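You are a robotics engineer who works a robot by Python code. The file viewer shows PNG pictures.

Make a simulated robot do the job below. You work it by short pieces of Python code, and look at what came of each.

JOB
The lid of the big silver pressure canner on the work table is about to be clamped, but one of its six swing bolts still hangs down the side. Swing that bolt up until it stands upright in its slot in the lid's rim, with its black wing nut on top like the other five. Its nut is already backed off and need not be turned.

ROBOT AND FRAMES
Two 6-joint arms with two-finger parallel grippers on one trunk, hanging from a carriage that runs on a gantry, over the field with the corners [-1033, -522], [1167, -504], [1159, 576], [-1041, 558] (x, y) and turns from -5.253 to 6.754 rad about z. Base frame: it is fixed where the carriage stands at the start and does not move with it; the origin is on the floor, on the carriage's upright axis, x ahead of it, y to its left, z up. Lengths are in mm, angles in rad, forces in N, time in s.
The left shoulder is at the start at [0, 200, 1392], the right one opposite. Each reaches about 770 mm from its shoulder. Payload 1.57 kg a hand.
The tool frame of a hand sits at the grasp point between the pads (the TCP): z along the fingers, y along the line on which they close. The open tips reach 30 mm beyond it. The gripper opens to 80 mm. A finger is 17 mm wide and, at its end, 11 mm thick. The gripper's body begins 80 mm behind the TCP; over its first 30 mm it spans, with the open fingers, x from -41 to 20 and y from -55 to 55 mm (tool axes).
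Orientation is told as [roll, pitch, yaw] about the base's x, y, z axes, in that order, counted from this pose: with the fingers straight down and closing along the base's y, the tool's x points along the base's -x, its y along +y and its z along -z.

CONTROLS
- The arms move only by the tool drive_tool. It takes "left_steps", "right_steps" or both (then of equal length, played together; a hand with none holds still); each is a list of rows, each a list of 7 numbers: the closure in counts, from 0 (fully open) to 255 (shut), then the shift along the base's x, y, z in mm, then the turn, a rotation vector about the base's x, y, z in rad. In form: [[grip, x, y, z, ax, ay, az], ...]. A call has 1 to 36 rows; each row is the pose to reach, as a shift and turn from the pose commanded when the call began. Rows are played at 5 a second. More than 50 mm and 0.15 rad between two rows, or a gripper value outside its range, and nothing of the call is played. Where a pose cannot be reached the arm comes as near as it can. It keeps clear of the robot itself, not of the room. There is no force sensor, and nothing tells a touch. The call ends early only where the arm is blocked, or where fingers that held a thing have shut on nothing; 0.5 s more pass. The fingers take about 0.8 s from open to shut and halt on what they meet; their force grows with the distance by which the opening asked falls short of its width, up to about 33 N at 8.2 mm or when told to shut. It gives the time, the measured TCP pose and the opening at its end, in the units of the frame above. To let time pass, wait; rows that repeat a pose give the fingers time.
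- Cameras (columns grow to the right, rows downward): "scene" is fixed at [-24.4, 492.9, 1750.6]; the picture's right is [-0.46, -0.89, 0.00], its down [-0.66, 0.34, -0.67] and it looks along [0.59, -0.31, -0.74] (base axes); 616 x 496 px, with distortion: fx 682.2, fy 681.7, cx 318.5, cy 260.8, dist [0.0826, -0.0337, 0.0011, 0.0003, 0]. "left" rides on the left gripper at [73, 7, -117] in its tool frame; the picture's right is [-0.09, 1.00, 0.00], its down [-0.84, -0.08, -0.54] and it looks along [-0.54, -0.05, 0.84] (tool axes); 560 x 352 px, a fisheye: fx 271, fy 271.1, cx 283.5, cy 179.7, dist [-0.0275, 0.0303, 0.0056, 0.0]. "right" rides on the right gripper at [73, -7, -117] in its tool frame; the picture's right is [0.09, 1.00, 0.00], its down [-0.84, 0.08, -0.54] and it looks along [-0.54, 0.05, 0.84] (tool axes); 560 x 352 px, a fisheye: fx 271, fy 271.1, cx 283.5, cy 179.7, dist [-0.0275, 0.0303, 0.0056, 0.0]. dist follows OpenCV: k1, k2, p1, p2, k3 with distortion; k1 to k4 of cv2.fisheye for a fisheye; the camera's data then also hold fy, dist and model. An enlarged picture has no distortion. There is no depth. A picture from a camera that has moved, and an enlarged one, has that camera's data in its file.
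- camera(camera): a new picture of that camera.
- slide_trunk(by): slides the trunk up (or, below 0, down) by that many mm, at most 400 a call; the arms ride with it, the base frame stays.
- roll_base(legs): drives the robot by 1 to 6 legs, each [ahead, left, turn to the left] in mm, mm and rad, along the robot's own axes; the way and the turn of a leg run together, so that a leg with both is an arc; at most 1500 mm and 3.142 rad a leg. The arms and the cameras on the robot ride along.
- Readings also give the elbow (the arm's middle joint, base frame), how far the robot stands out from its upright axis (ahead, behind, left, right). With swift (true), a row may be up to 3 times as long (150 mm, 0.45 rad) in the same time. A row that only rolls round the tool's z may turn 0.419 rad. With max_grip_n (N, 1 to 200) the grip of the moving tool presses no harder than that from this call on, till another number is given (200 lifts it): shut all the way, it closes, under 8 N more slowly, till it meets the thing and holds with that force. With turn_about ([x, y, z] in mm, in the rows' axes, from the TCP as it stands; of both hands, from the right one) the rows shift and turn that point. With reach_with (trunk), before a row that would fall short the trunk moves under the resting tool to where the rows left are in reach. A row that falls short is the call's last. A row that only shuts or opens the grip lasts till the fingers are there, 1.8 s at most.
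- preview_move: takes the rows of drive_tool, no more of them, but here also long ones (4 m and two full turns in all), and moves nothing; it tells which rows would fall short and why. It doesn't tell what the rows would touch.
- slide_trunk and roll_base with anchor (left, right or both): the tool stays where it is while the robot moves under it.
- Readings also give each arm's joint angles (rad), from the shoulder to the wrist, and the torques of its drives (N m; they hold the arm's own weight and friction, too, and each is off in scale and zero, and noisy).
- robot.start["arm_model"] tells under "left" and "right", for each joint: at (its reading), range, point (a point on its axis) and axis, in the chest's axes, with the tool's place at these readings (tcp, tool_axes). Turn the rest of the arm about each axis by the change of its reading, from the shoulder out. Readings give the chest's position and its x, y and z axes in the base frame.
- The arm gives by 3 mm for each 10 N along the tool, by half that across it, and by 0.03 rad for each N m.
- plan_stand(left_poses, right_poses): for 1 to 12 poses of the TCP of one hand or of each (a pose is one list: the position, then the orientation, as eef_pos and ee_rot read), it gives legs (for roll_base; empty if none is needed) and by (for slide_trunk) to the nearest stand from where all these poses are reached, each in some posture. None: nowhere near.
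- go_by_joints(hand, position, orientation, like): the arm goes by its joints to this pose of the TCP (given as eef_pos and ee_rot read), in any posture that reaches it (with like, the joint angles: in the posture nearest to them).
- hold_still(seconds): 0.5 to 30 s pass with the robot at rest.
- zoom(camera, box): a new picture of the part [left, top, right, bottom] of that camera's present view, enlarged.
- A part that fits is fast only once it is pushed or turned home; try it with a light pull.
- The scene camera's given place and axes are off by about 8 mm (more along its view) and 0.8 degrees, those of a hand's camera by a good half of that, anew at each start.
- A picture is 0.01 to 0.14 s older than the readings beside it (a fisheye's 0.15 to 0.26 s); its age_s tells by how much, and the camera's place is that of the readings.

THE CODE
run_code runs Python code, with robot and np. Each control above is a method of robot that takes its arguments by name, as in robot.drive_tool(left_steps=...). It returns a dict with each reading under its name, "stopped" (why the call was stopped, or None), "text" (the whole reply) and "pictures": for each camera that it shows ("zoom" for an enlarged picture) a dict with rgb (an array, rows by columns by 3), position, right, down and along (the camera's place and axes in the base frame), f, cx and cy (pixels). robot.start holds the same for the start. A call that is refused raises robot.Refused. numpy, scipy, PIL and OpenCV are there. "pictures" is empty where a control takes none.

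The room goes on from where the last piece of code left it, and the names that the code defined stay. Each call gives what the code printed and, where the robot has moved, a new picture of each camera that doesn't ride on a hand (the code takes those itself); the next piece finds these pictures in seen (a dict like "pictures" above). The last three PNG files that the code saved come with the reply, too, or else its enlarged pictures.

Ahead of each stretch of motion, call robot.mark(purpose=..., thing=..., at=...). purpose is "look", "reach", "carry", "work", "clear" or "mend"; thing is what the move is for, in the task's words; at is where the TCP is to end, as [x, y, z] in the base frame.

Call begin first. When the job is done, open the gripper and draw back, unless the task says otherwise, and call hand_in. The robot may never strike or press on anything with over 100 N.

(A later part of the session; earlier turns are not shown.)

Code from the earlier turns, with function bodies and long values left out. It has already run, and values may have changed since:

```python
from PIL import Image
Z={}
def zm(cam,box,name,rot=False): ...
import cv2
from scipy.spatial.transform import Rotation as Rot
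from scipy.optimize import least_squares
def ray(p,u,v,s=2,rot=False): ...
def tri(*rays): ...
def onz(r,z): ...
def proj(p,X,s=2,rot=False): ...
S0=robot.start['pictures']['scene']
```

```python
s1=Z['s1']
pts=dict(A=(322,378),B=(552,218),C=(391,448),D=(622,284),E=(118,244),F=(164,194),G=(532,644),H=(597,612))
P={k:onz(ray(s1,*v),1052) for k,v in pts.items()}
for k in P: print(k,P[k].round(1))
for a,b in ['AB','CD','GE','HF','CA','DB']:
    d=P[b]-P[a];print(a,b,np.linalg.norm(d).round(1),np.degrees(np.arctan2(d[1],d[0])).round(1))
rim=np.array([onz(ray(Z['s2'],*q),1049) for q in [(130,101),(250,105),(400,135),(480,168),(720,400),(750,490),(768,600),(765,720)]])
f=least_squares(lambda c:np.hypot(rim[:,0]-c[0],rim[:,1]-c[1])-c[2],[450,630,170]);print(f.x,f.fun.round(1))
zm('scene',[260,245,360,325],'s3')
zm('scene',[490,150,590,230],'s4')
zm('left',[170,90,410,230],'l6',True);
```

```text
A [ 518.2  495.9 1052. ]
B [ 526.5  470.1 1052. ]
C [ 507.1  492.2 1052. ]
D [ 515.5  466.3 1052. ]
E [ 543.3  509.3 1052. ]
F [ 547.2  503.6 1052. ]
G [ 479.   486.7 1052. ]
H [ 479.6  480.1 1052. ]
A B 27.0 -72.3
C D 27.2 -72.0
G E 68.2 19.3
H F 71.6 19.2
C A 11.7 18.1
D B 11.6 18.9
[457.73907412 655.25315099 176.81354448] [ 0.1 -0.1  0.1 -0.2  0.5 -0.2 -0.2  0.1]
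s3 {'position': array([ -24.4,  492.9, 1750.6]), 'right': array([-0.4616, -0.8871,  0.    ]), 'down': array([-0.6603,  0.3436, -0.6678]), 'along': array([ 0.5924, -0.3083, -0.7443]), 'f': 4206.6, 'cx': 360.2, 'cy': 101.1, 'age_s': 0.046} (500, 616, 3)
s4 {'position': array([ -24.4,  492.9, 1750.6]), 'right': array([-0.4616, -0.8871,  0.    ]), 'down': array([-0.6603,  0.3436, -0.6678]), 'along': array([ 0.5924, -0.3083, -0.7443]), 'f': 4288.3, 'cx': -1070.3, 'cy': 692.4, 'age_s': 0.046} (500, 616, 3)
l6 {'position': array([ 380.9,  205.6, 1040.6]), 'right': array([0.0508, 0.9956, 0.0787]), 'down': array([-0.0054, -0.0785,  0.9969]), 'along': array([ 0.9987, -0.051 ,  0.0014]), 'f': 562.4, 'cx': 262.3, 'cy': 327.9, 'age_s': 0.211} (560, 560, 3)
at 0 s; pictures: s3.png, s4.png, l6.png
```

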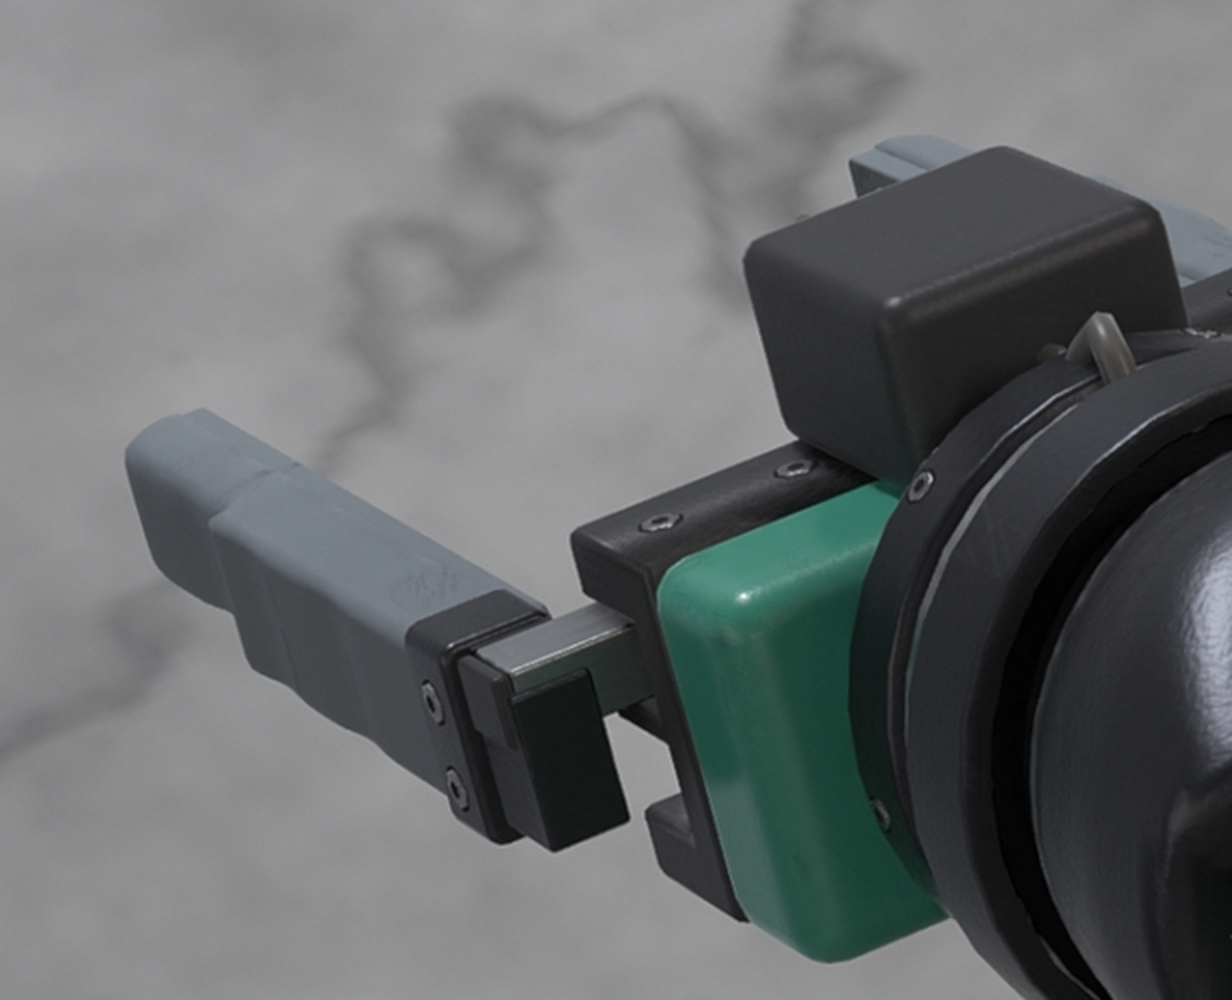

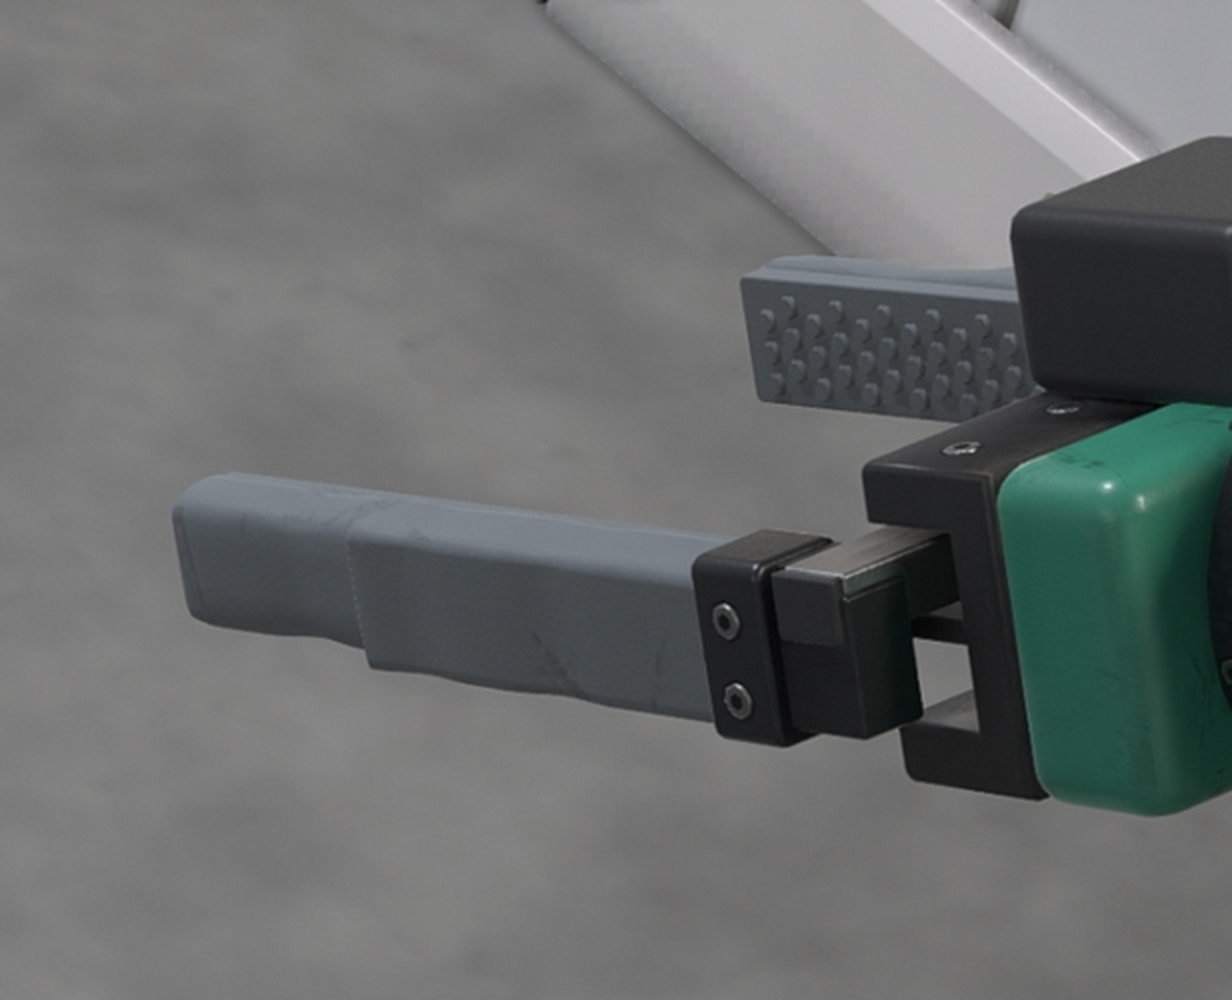

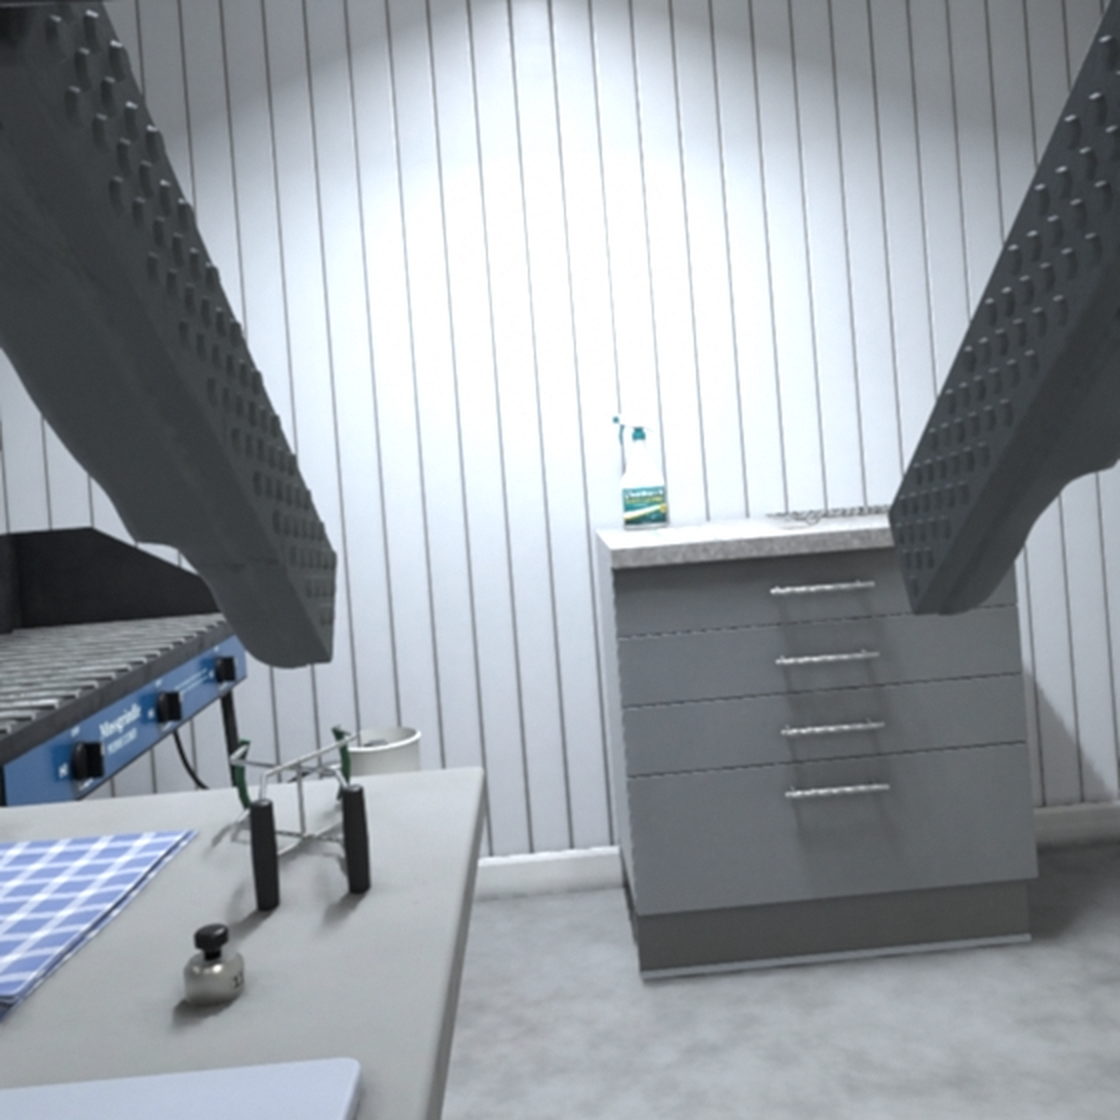

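```python
zm('scene',[0,100,200,280],'s5')
zm('scene',[70,0,300,130],'s6')
zm('right',[200,70,500,230],'r2',True);
```

```text
s5 {'position': array([ -24.4,  492.9, 1750.6]), 'right': array([-0.4616, -0.8871,  0.    ]), 'down': array([-0.6603,  0.3436, -0.6678]), 'along': array([ 0.5924, -0.3083, -0.7443]), 'f': 1906.3, 'cx': 888.0, 'cy': 447.0, 'age_s': 0.046} (500, 616, 3)
s6 {'position': array([ -24.4,  492.9, 1750.6]), 'right': array([-0.4616, -0.8871,  0.    ]), 'down': array([-0.6603,  0.3436, -0.6678]), 'along': array([ 0.5924, -0.3083, -0.7443]), 'f': 1849.7, 'cx': 665.7, 'cy': 700.0, 'age_s': 0.046} (500, 616, 3)
r2 {'position': array([ 381.6, -205.8, 1042.6]), 'right': array([-0.0499,  0.9957, -0.0782]), 'down': array([-0.0058,  0.0779,  0.997 ]), 'along': array([0.9988, 0.0502, 0.0018]), 'f': 385.4, 'cx': 130.7, 'cy': 341.5, 'age_s': 0.238} (560, 560, 3)
at 0 s; pictures: s5.png, s6.png, r2.png
```

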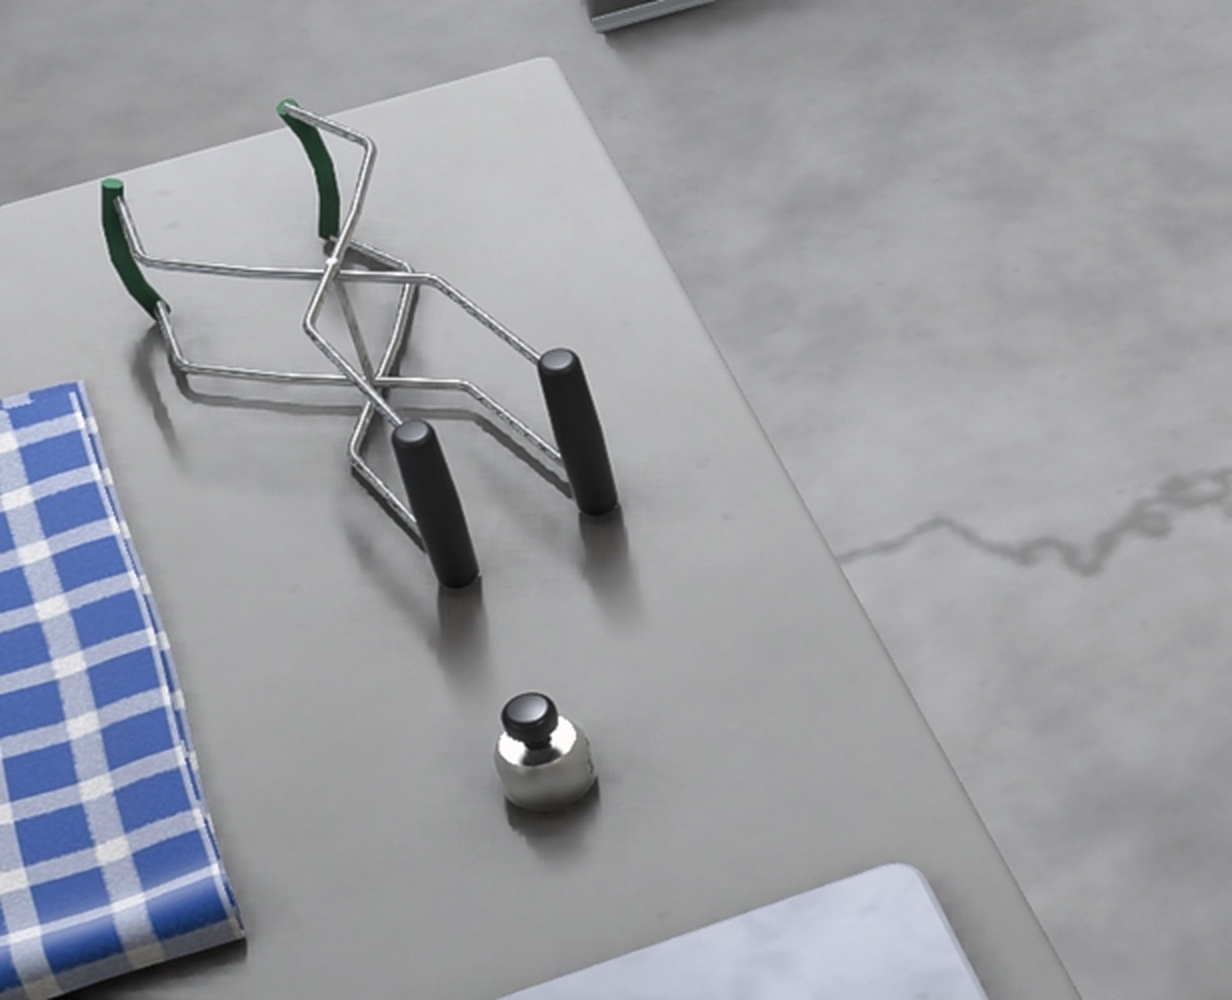

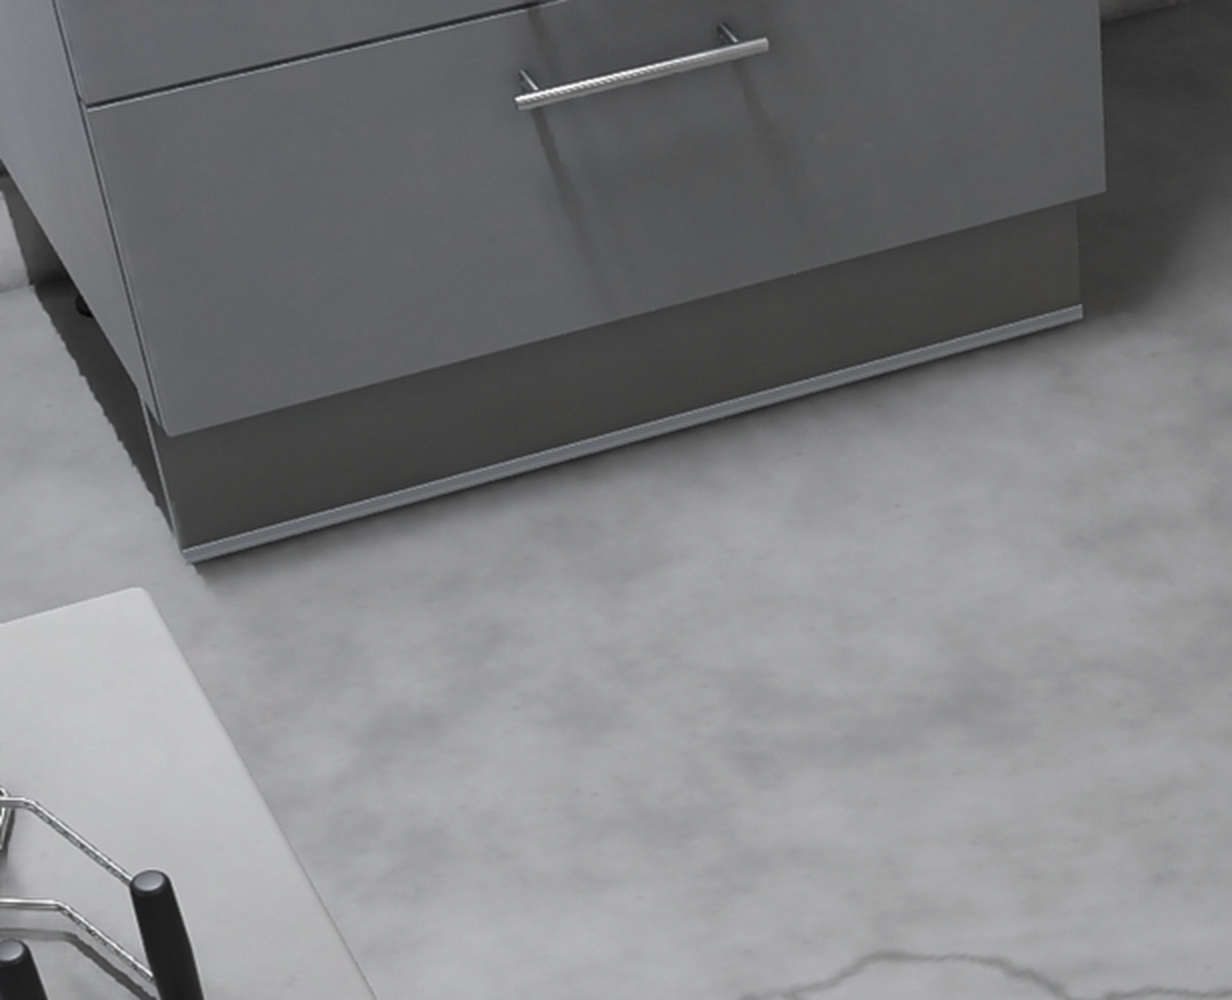

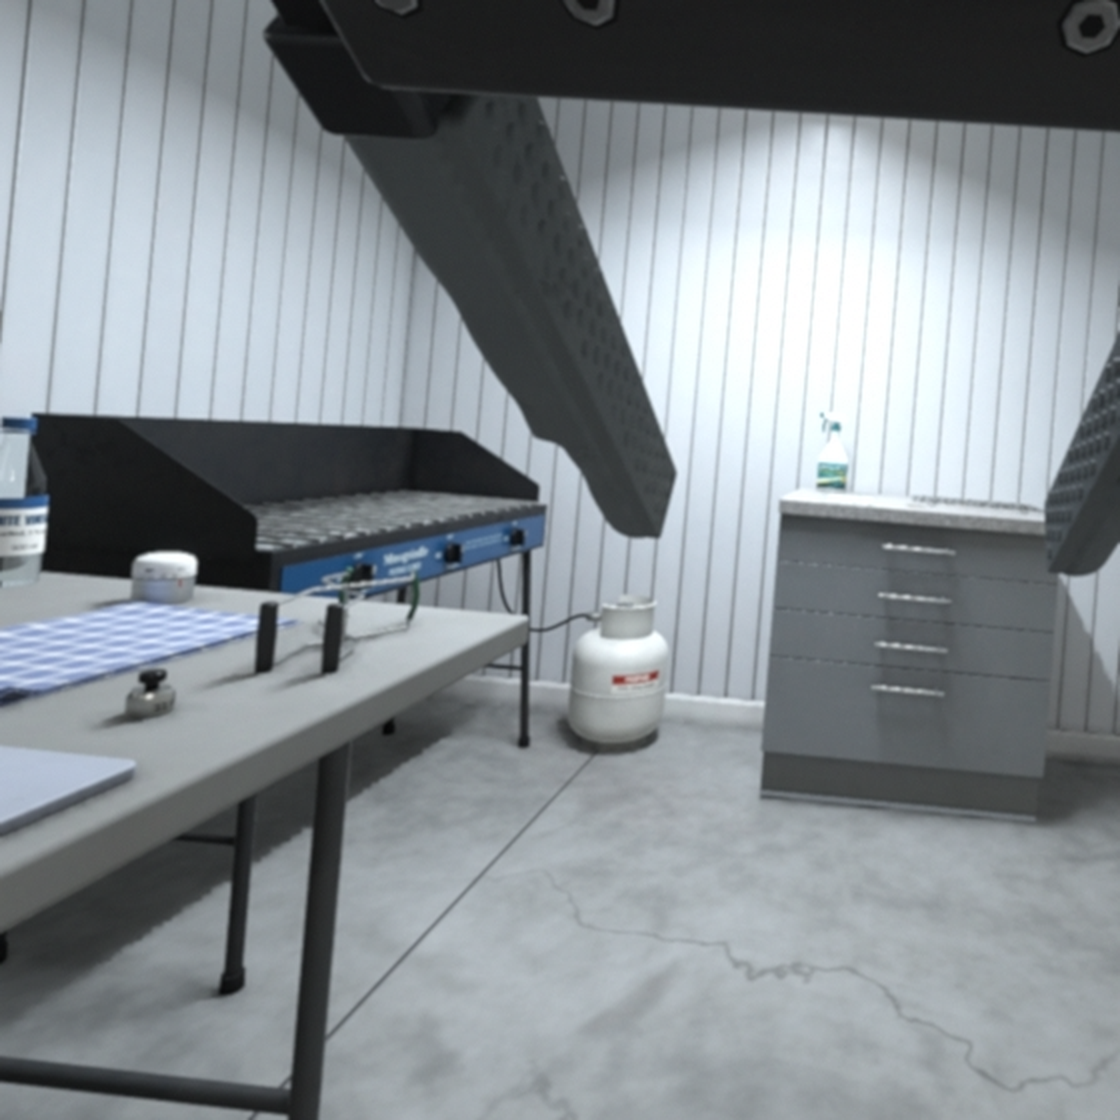

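```python
R0=np.diag([-1.,1,-1])
def Rtool(e): return Rot.from_euler('xyz',e).as_matrix()@R0
def eul(R): return Rot.from_matrix(R@R0).as_euler('xyz')
st=robot.start
POSE={'L0':(np.array(st['left_eef_pos']),Rtool(st['left_ee_rot']),80),'R0':(np.array(st['right_eef_pos']),Rtool(st['right_ee_rot']),80)}
META={}
for k in Z:
    META[k]=dict(cam={'s':0,'l':1,'r':2}[k[0]],rot=k[0]!='s',pose={'s':None,'l':'L0','r':'R0'}[k[0]])
def corr(name,x):
    p=dict(Z[name]);m=META[name];c=x[6*m['cam']:6*m['cam']+6]
    B=np.c_[p['right'],p['down'],p['along']]
    U,_,Vt=np.linalg.svd(B);B=U@Vt
    p['position']=p['position']+B@c[:3]
    B=B@Rot.from_rotvec(c[3:]).as_matrix()
    p['right'],p['down'],p['along']=B.T
    return p
OBS={
 'knob':[('s5',529,712),('l6',212,930),('r2',153,673),('r1',1070,712)],
 'h1':[('s5',413,434),('l6',262,802),('r2',269,603)],
 'h2':[('s5',558,361),('l6',353,788),('r2',336,605)],
 'g1':[('s5',112,186),('l6',245,742)],
 'g2':[('s5',286,106),('l6',337,728)],
 'tc':[('s5',550,58),('l6',483,768),('r2',527,617)],
 'mat':[('s5',912,866),('l6',357,1060),('r2',134,762),('r1',1037,864)],
 'c1':[('s6',190,563),('l6',643,979),('r2',761,797)],
 'c2':[('s6',1083,317),('l6',1030,940),('r2',1036,821)],
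 'c3':[('s6',170,436),('l6',639,914),('r2',764,751)],
 'c4':[('s6',1106,191),('l6',1037,877),('r2',1043,777)],
 'c5':[('s6',517,103),('l6',786,794),('r2',872,688)],
 'c6':[('s6',768,44),('l6',889,787),('r2',945,694)],
 'green':[('l1',747,310),('r1',384,437),('l5',957,664)],
 'sill':[('l1',600,157),('r1',263,298),('l5',754,453)],
 'rib1a':[('s1',776,408),('l1',424,511),('l5',508,938)],
 'rib1b':[('s1',826,434),('l1',492,592),('l5',604,1055)],
 'rib2a':[('s1',792,432),('l1',376,529),('l5',445,964)],
 'rib2b':[('s1',843,460),('l1',448,612),('l5',544,1082)],
 'rib3a':[('s1',907,689),('l2',104,249)],
 'rib3b':[('s1',958,715),('l2',142,290)],
 'rib4a':[('s1',915,720),('l2',66,265)],
 'rib4b':[('s1',965,747),('l2',107,306)],
}
FING=[('s3','L0',(-1,1),203,408),('s3','L0',(-1,-1),850,160),('s4','R0',(-1,-1),741,280),('s4','R0',(1,-1),760,400),('s4','R0',(-1,1),230,472),
 ('l6','L0',(-1,1),336,555),('l6','L0',(1,1),331,660),('l6','L0',(-1,-1),889,510),('l6','L0',(1,-1),913,613),
 ('r2','R0',(-1,1),676,473),('r2','R0',(1,1),659,537),('r2','R0',(-1,-1),1044,506),('r2','R0',(1,-1),1049,572)]
def solve(verbose=True):
    names=list(OBS)
    X0=[tri(*[ray(Z[n],u,v,rot=META[n]['rot']) for n,u,v in OBS[k]])[0] for k in names]
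    def res(x,show=False):
        C={n:corr(n,x) for n in META};X=dict(zip(names,x[21:].reshape(-1,3)));out=[]
        for k in names:
            for n,u,v in OBS[k]:
                e=proj(C[n],X[k],rot=META[n]['rot'])[0]-[u,v]
                dist=np.linalg.norm(X[k]-C[n]['position'])
                s=np.hypot(2,2*C[n]['f']*np.hypot(0.0007,(0.3 if META[n]['cam'] else 0.1)/dist))
                out+=list(e/s)
                if show and np.abs(e/s).max()>1.5:print('  res',k,n,e.round(1))
        for n,ps,(a,b),u,v in FING:
            t,R,g=POSE[ps];Xf=t+R@np.array([a*x[18],b*(g/2+x[19]),x[20]])
            e=proj(C[n],Xf,rot=META[n]['rot'])[0]-[u,v]
            mm=np.linalg.norm(Xf-C[n]['position'])/(2*C[n]['f'])
            out+=list(e*mm/(0.7 if n[0]=='s' else 0.3))
            if show:print('  fing',n,(e*mm).round(1))
        out+=list(x[0:3]/[8,8,12])+list(x[3:6]/0.014)
        for i in (6,12): out+=list(x[i:i+3]/4.5)+list(x[i+3:i+6]/0.008)
        out+=[(x[18]-7.5)/1,(x[19]-.5)/1,(x[20]-30)/.7]
        out+=[X['c1'][2]/3,X['c2'][2]/3,(X['c3'][2]-X['c4'][2])/1,(X['h1'][2]-X['h2'][2])/1]
        return np.array(out)
    f=least_squares(res,np.r_[np.zeros(18),7.5,.5,30,np.ravel(X0)],loss='soft_l1',x_scale='jac')
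    x=f.x
    if verbose:
        res(x,True)
        for i in range(3):print('cam',i,x[6*i:6*i+3].round(1),np.degrees(x[6*i+3:6*i+6]).round(2))
        print(x[18:21])
    cov=np.linalg.inv(f.jac.T@f.jac);sd=np.sqrt(np.diag(cov))[21:].reshape(-1,3)
    X=dict(zip(names,x[21:].reshape(-1,3)))
    for k,s in zip(names,sd):print(k,X[k].round(1),s.round(1))
    return x,X
xc,X=solve()
```

```text
fing s3 [-0.1  0. ]
  fing s3 [-0.2  0. ]
  fing s4 [-0.  -0.2]
  fing s4 [-0.1 -0. ]
  fing s4 [0.3 0.2]
  fing l6 [-0.1  0.1]
  fing l6 [ 0.  -0.2]
  fing l6 [-0.1  0.5]
  fing l6 [ 0.2 -0.2]
  fing r2 [-0.  -0.1]
  fing r2 [0.  0.2]
  fing r2 [ 0.2 -0.5]
  fing r2 [-0.2  0.1]
cam 0 [ 2.2  7.6 18.9] [ 0.92  0.92 -0.05]
cam 1 [3.3 1.8 2. ] [ 0.4   0.5  -0.26]
cam 2 [-0.7 -0.6 -2.5] [-0.4  -0.14 -0.14]
[ 8.05260821  0.87853643 29.99155979]
knob [1016.7  413.9  795.9] [3.7 2.2 2.4]
h1 [1138.3  414.3  830.3] [4.2 2.4 2.9]
h2 [1155.1  356.7  830.2] [4.3 2.3 2.9]
g1 [1344.8  479.7  824.8] [6.6 3.  4.4]
g2 [1367.6  407.3  824.6] [6.9 2.9 4.5]
tc [1454.8  291.6  756.4] [7.3 3.1 4.4]
mat [908.  316.7 772.8] [3.2 1.8 1.9]
c1 [ 2.6156e+03  9.5300e+01 -5.0000e-01] [26.3  7.1  3. ]
c2 [ 2.6262e+03 -6.9990e+02  1.0000e-01] [26.7 11.1  3. ]
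c3 [2557.4   95.   151.1] [27.4  6.9  9.9]
c4 [2564.7 -697.7  151.2] [27.4 11.8  9.9]
c5 [2512.  -200.2  372.8] [25.2  7.6  9.9]
c6 [2520.6 -401.8  368.6] [26.1  9.1 10. ]
green [1478.7 1527.   801. ] [19.2 23.1  5.7]
sill [1380.7 1490.2  927.5] [17.3 22.5  5.1]
rib1a [540.6 430.5 990.7] [1.2 1.1 0.7]
rib1b [541.8 426.2 981.3] [1.2 1.1 0.8]
rib2a [537.1 429.9 990.4] [1.2 1.1 0.7]
rib2b [538.3 425.6 981.1] [1.2 1.1 0.7]
rib3a [504.6 429.5 985.6] [1.2 1.1 0.9]
rib3b [505.6 425.1 976.5] [1.2 1.1 0.9]
rib4a [501.1 429.9 985. ] [1.2 1.1 0.9]
rib4b [502.3 425.7 975.8] [1.2 1.1 0.9]
at 0 s; pictures: none, as the robot has not moved
```

```python
C={n:corr(n,xc) for n in META}
def ry(n,u,v): return ray(C[n],u,v,rot=META[n]['rot'])
print('ear far top outer',tri(ry('s1',552,218),ry('l4',68,570)))
print('ear near top outer',tri(ry('s1',622,284),ry('l4',38,570)))
print('ear far bottom outer',tri(ry('s1',572,276),ry('l3',140,31)))
print('brown pin',tri(ry('s2',323,127),ry('l4',91,561)))
print('shaft at nut',tri(ry('s1',712,558),ry('l3',140,228)))
print('far tip top',tri(ry('s1',740,375),ry('l1',465,474)))
print('near tip',tri(ry('s1',979,800),ry('l2',15,375)))
zm('left',[548,60,560,190],'l7',True);META['l7']=dict(cam=1,rot=True,pose='L0')
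zm('left',[548,75,560,165],'l8',True);META['l8']=dict(cam=1,rot=True,pose='L0')
zm('left',[556,55,560,120],'l9',True);META['l9']=dict(cam=1,rot=True,pose='L0')
```

```text
ear far top outer (array([ 523.6,  447.5, 1054.7]), [0.1, 0.1])
ear near top outer (array([ 513.5,  443.7, 1054.6]), [0.3, 0.3])
ear far bottom outer (array([ 523.2,  447.4, 1045.5]), [0.3, 0.3])
brown pin (array([ 572.8,  515.8, 1064.1]), [0.5, 0.5])
shaft at nut (array([518.7, 443. , 999.5]), [0.4, 0.4])
far tip top (array([545.2, 432.5, 992.4]), [0.1, 0.1])
near tip (array([496.2, 426.8, 970.9]), [2.1, 2.1])
l7 {'position': array([ 380.9,  205.6, 1040.6]), 'right': array([0.0508, 0.9956, 0.0787]), 'down': array([-0.0054, -0.0785,  0.9969]), 'along': array([ 0.9987, -0.051 ,  0.0014]), 'f': 681.5, 'cx': -818.7, 'cy': 519.4, 'age_s': 0.211} (560, 560, 3)
l8 {'position': array([ 380.9,  205.6, 1040.6]), 'right': array([0.0508, 0.9956, 0.0787]), 'down': array([-0.0054, -0.0785,  0.9969]), 'along': array([ 0.9987, -0.051 ,  0.0014]), 'f': 982.8, 'cx': -1284.3, 'cy': 639.5, 'age_s': 0.211} (560, 560, 3)
l9 {'position': array([ 380.9,  205.6, 1040.6]), 'right': array([0.0508, 0.9956, 0.0787]), 'down': array([-0.0054, -0.0785,  0.9969]), 'along': array([ 0.9987, -0.051 ,  0.0014]), 'f': 1234.7, 'cx': -1796.5, 'cy': 988.6, 'age_s': 0.211} (560, 560, 3)
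at 0 s; pictures: l7.png, l8.png, l9.png
```

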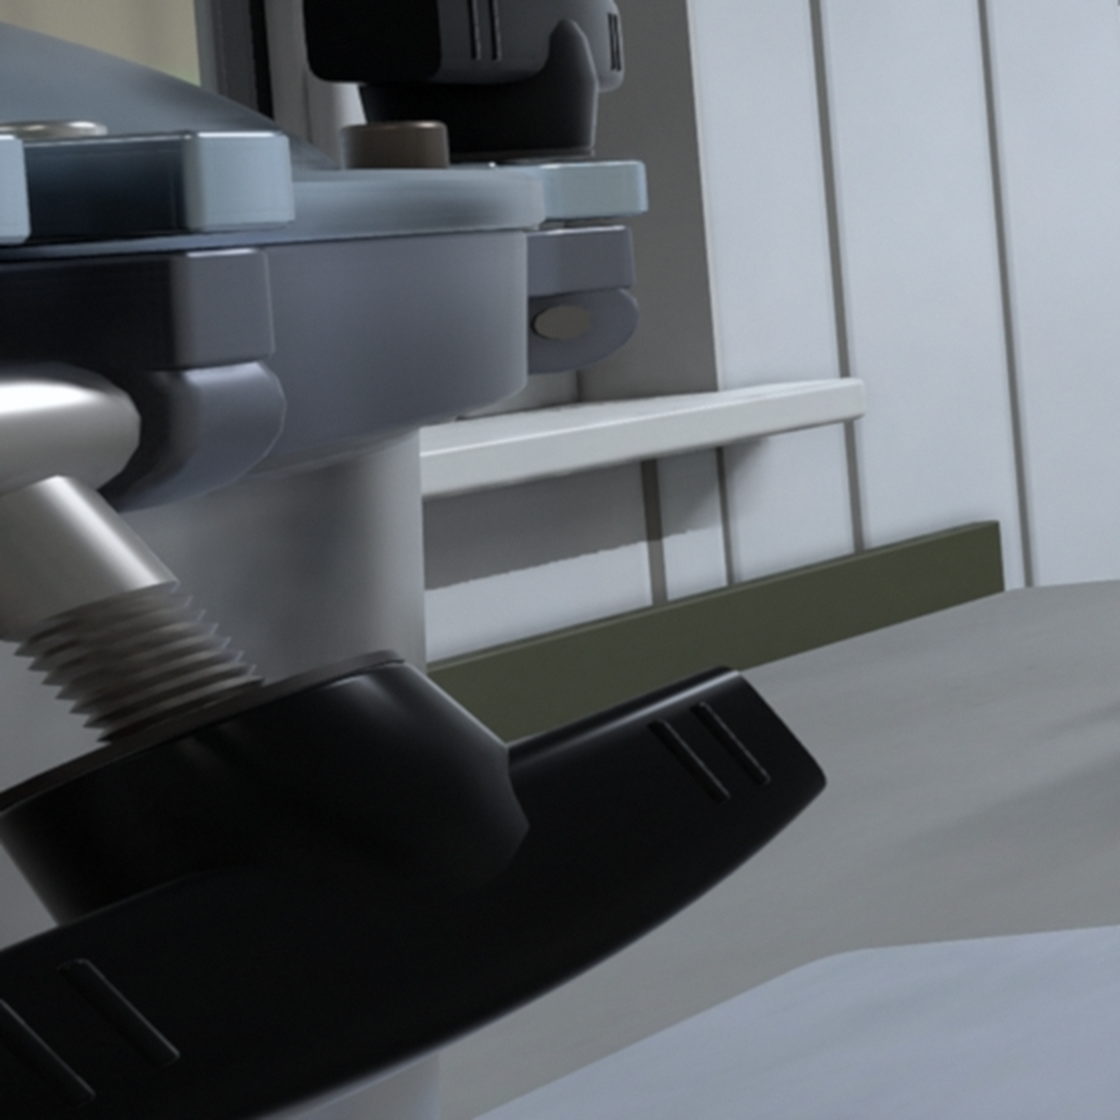

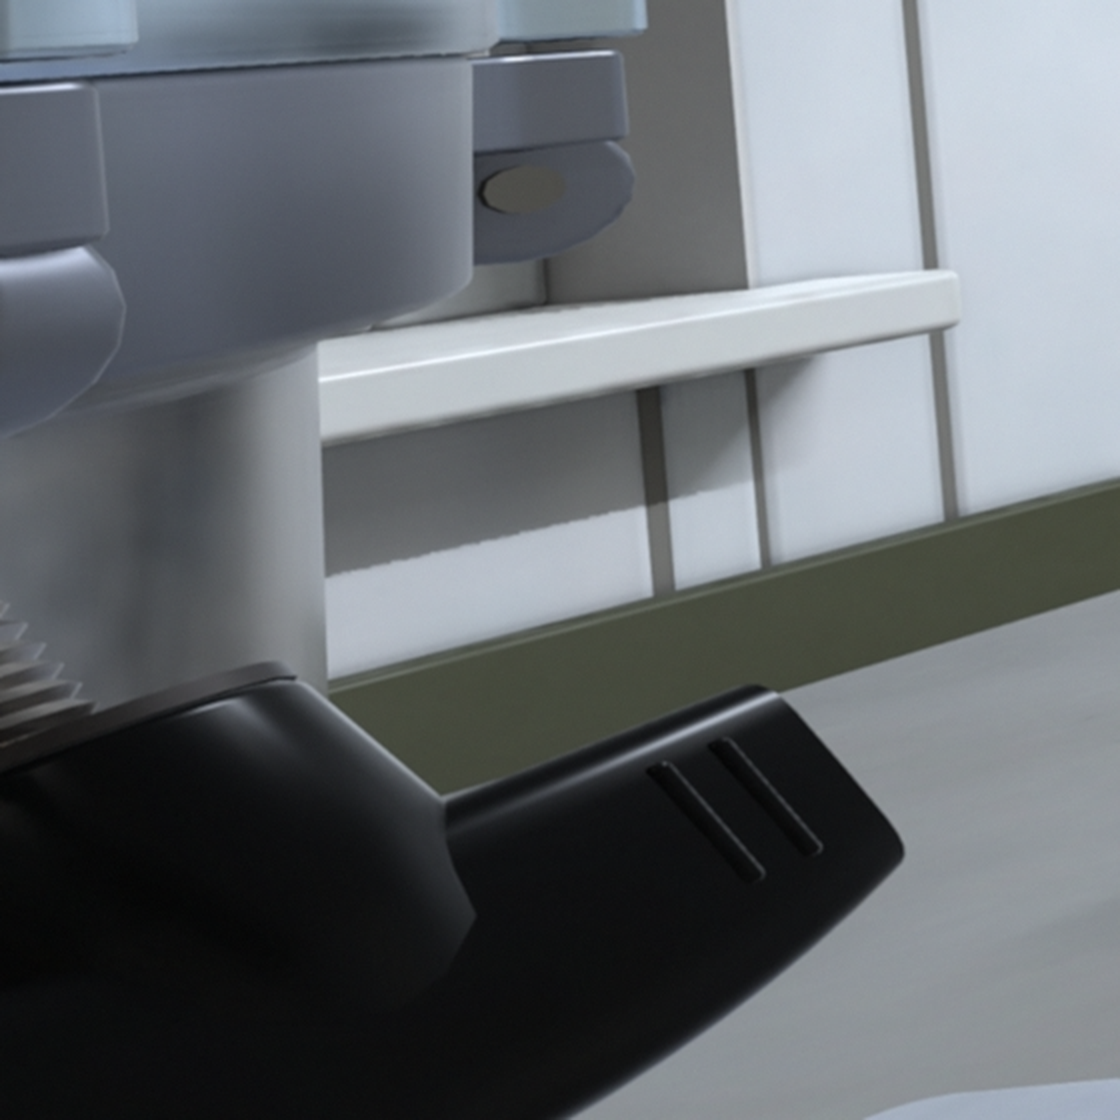

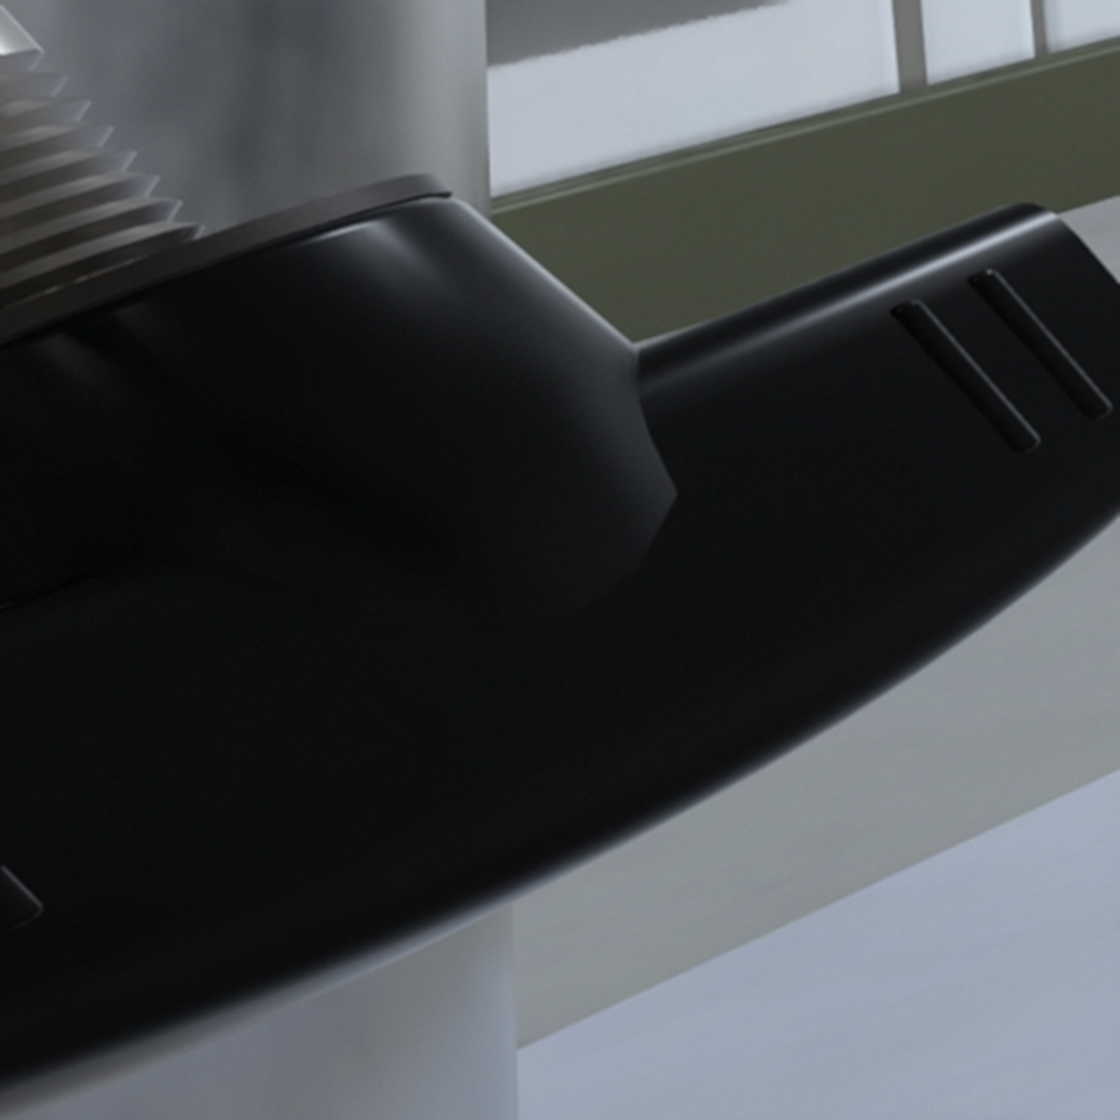

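```python
from PIL import ImageDraw
C={n:corr(n,xc) for n in META}
ZT=1054.7
P={k:onz(ry('s1',*v),ZT) for k,v in pts.items()}
for a,b in ['AB','CD','GE','HF','CA','DB']:
    d=P[b]-P[a];print(a,b,np.linalg.norm(d).round(1),np.degrees(np.arctan2(d[1],d[0])).round(1))
rim=np.array([onz(ry('s2',*q),1050) for q in [(130,101),(250,105),(400,135),(480,168),(720,400),(750,490),(768,600),(765,720)]])
f=least_squares(lambda c:np.hypot(rim[:,0]-c[0],rim[:,1]-c[1])-c[2],[450,630,170]);print(f.x)
CC=f.x[:2]
M=(P['B']+P['D'])/2;print(M,np.degrees(np.arctan2(*(M[:2]-CC)[::-1])),np.linalg.norm(M[:2]-CC))
az=np.radians(-71.5)
er=np.array([np.cos(az),np.sin(az),0]);et=np.array([-np.sin(az),np.cos(az),0]);ez=np.array([0,0,1.])
def ont(r,t):
    o,d=r;return o+d*(t-(o-M)@et)/(d@et)
def loc(X):return np.array([(X-M)@er,(X-M)@et,X[2]]).round(1)
print('eye',loc(ont(ry('l3',84,107),0)),loc(ont(ry('l7',40,425),5.5)))
for t in(-13,-14,-15,-16):print('pin',t,loc(ont(ry('s1',640,560),t)))
print('lug corners',loc(ont(ry('l7',172,254),5.7)),loc(ont(ry('l7',176,368),5.7)))
print('shaft',loc(ont(ry('l7',90,612),0)),loc(ont(ry('l7',187,713),0)),loc(ont(ry('l3',68,140),0)),loc(ont(ry('l3',104,180),0)),loc(ont(ry('l3',139,226),0)))
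print('washer s1',loc(ont(ry('s1',716,559),0)))
for k in X:
    if k.startswith('rib'):print(k,loc(X[k]))
# neighbour pin
a2=az+np.pi/3;er2=np.array([np.cos(a2),np.sin(a2),0]);et2=np.cross(ez,er2);c3=np.r_[CC,0]
for q,t in [((303,366),-14.5),((420,126),-14),((405,225),-14),((350,108),0)]:
    o,d=ry('l5',*q);Y=o+d*(t-(o-c3)@et2)/(d@et2);print(q,((Y-c3)@er2).round(1),Y[2].round(1))
```

```text
A B 26.5 -72.0
C D 26.7 -71.7
G E 66.6 18.7
H F 69.9 18.6
C A 11.5 17.5
D B 11.3 18.3
[459.32211453 628.20419386 172.21861954]
[ 518.42787736  445.64797679 1054.7       ] -72.05973425949468 191.8860692917606
eye [  -5.     0.  1028.7] [ -10.5    5.5 1028.7]
pin -13 [  -9.7  -13.  1025.6]
pin -14 [ -10.2  -14.  1027.1]
pin -15 [ -10.6  -15.  1028.5]
pin -16 [ -11.  -16. 1030.]
lug corners [  -2.3    5.7 1043.7] [  -2.6    5.7 1032.9]
shaft [  -3.6    0.  1011.7] [   1.4   -0.  1001.3] [  -7.6   -0.  1021.5] [  -3.     0.  1011.4] [  1.4  -0.  999.6]
washer s1 [  3.3  -0.  998.7]
rib1a [ 21.5  16.2 990.7]
rib1b [ 25.8  16.  981.3]
rib2a [ 20.8  12.7 990.4]
rib2b [ 25.3  12.5 981.1]
rib3a [ 11.  -18.2 985.6]
rib3b [ 15.4 -18.6 976.5]
rib4a [  9.4 -21.4 985. ]
rib4b [ 13.9 -21.6 975.8]
(303, 366) 180.4 1027.9
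(420, 126) 189.9 1054.9
(405, 225) 188.3 1043.2
(350, 108) 191.1 1057.8
at 0 s; pictures: none, as the robot has not moved
```

```python
t0,RL,_=POSE['L0']
def ontool(r,ax,val):
    o,d=r;o=RL.T@(o-t0);d=RL.T@d;return (o+d*(val-o[ax])/d[ax]).round(1)
for q in [(400,455),(755,435),(340,343),(820,327),(220,95),(945,92)]:print(q,ontool(ry('l4',*q),0,20))
for q in [(748,245),(1005,148),(1155,205),(890,303)]:print('box',ontool(ry('s3',*q),0,-41))
for q in [(572,532),(742,596)]:print('top',ontool(ry('s3',*q),0,-20))
for q in [(127,450),(212,520),(408,630)]:print('fing',ontool(ry('s3',*q),0,-8.5))
for q in [(135,540),(215,595),(255,660),(0,345)]:print('fing',ontool(ry('l6',*q),0,8.5))
for n,q in [('l7',(422,550)),('l7',(527,300)),('l7',(543,195)),('l3',(250,740))]:
    o,d=ry(n,*q);d2=d[:2]/np.linalg.norm(d[:2]);v=CC-o[:2];s=v@d2
    print('radius',abs(v[0]*d2[1]-v[1]*d2[0]).round(1),'z',(o[2]+d[2]*s/np.linalg.norm(d[:2])).round(1))
az=np.radians(-71.8)
er=np.array([np.cos(az),np.sin(az),0]);et=np.cross(ez,er)
H=M-10.6*er;H[2]=1028.
def nutframe(th,psi=np.radians(19.5)):
    b=np.sin(th)*er-np.cos(th)*ez;n=np.cos(th)*er+np.sin(th)*ez
    return b,np.cos(psi)*et+np.sin(psi)*n,-np.sin(psi)*et+np.cos(psi)*n
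TH0=np.radians(24)
def overlay(name,th,out,extra=[],gam=0.55):
    p=corr(name,xc);rot=META[name]['rot']
    im=Image.fromarray((255*(p['rgb']/255.)**gam).astype(np.uint8))
    if rot:im=im.rotate(180)
    im=im.resize((im.width*2,im.height*2),Image.LANCZOS);D=ImageDraw.Draw(im)
    def L(Q,c):D.line([tuple(q) for q in proj(p,np.array(Q),rot=rot)],fill=c,width=1)
    b,w,m=nutframe(th)
    L([H-16*et,H+16*et],'red');L([H,H+66*b],'red')
    L([H+31.3*b+12*(np.cos(a)*w+np.sin(a)*m) for a in np.linspace(0,6.283,40)],'yellow')
    for s in(-7.5,7.5):L([H+bb*b+ww*w+s*m for bb,ww in[(44,-28),(44,28),(60,28),(64,14),(65,0),(64,-14),(60,-28),(44,-28)]],'lime' if s>0 else 'cyan')
    for Q in extra:L(Q,'magenta')
    im.save(out)
zm('scene',[90,420,200,496],'s7');META['s7']=dict(cam=0,rot=False,pose=None)
overlay('s1',TH0,'o1.png');overlay('l7',TH0,'o2.png');print(H)
```

```text
(400, 455) [ 20.   39.5 -80. ]
(755, 435) [ 20.  -39.6 -80.2]
(340, 343) [ 20.   38.6 -99.5]
(820, 327) [ 20.  -38.3 -99.3]
(220, 95) [  20.    36.7 -118.1]
(945, 92) [  20.   -35.2 -118.4]
box [-41.   15.7 -84. ]
box [-41.  -13.1 -84.6]
box [ -41.   -13.4 -117.1]
box [ -41.    15.  -115.6]
top [-20.   41.4 -84.5]
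top [ -20.    38.1 -118.4]
fing [-8.5 52.1 24.5]
fing [-8.5 54.3 -8.1]
fing [ -8.5  53.3 -61.9]
fing [ 8.5 54.8 -7. ]
fing [ 8.5 50.3  7.4]
fing [ 8.5 50.6 27.4]
fing [  8.5  54.4 -41. ]
radius 160.1 z 998.8
radius 169.5 z 1033.5
radius 171.4 z 1049.0
radius 154.9 z 786.3
s7 {'position': array([ -24.4,  492.9, 1750.6]), 'right': array([-0.4616, -0.8871,  0.    ]), 'down': array([-0.6603,  0.3436, -0.6678]), 'along': array([ 0.5924, -0.3083, -0.7443]), 'f': 3872.9, 'cx': 1280.7, 'cy': -855.9, 'age_s': 0.046} (500, 616, 3)
[ 515.11712723  455.71768054 1028.        ]
at 0 s; pictures: s7.png, o1.png, o2.png
```

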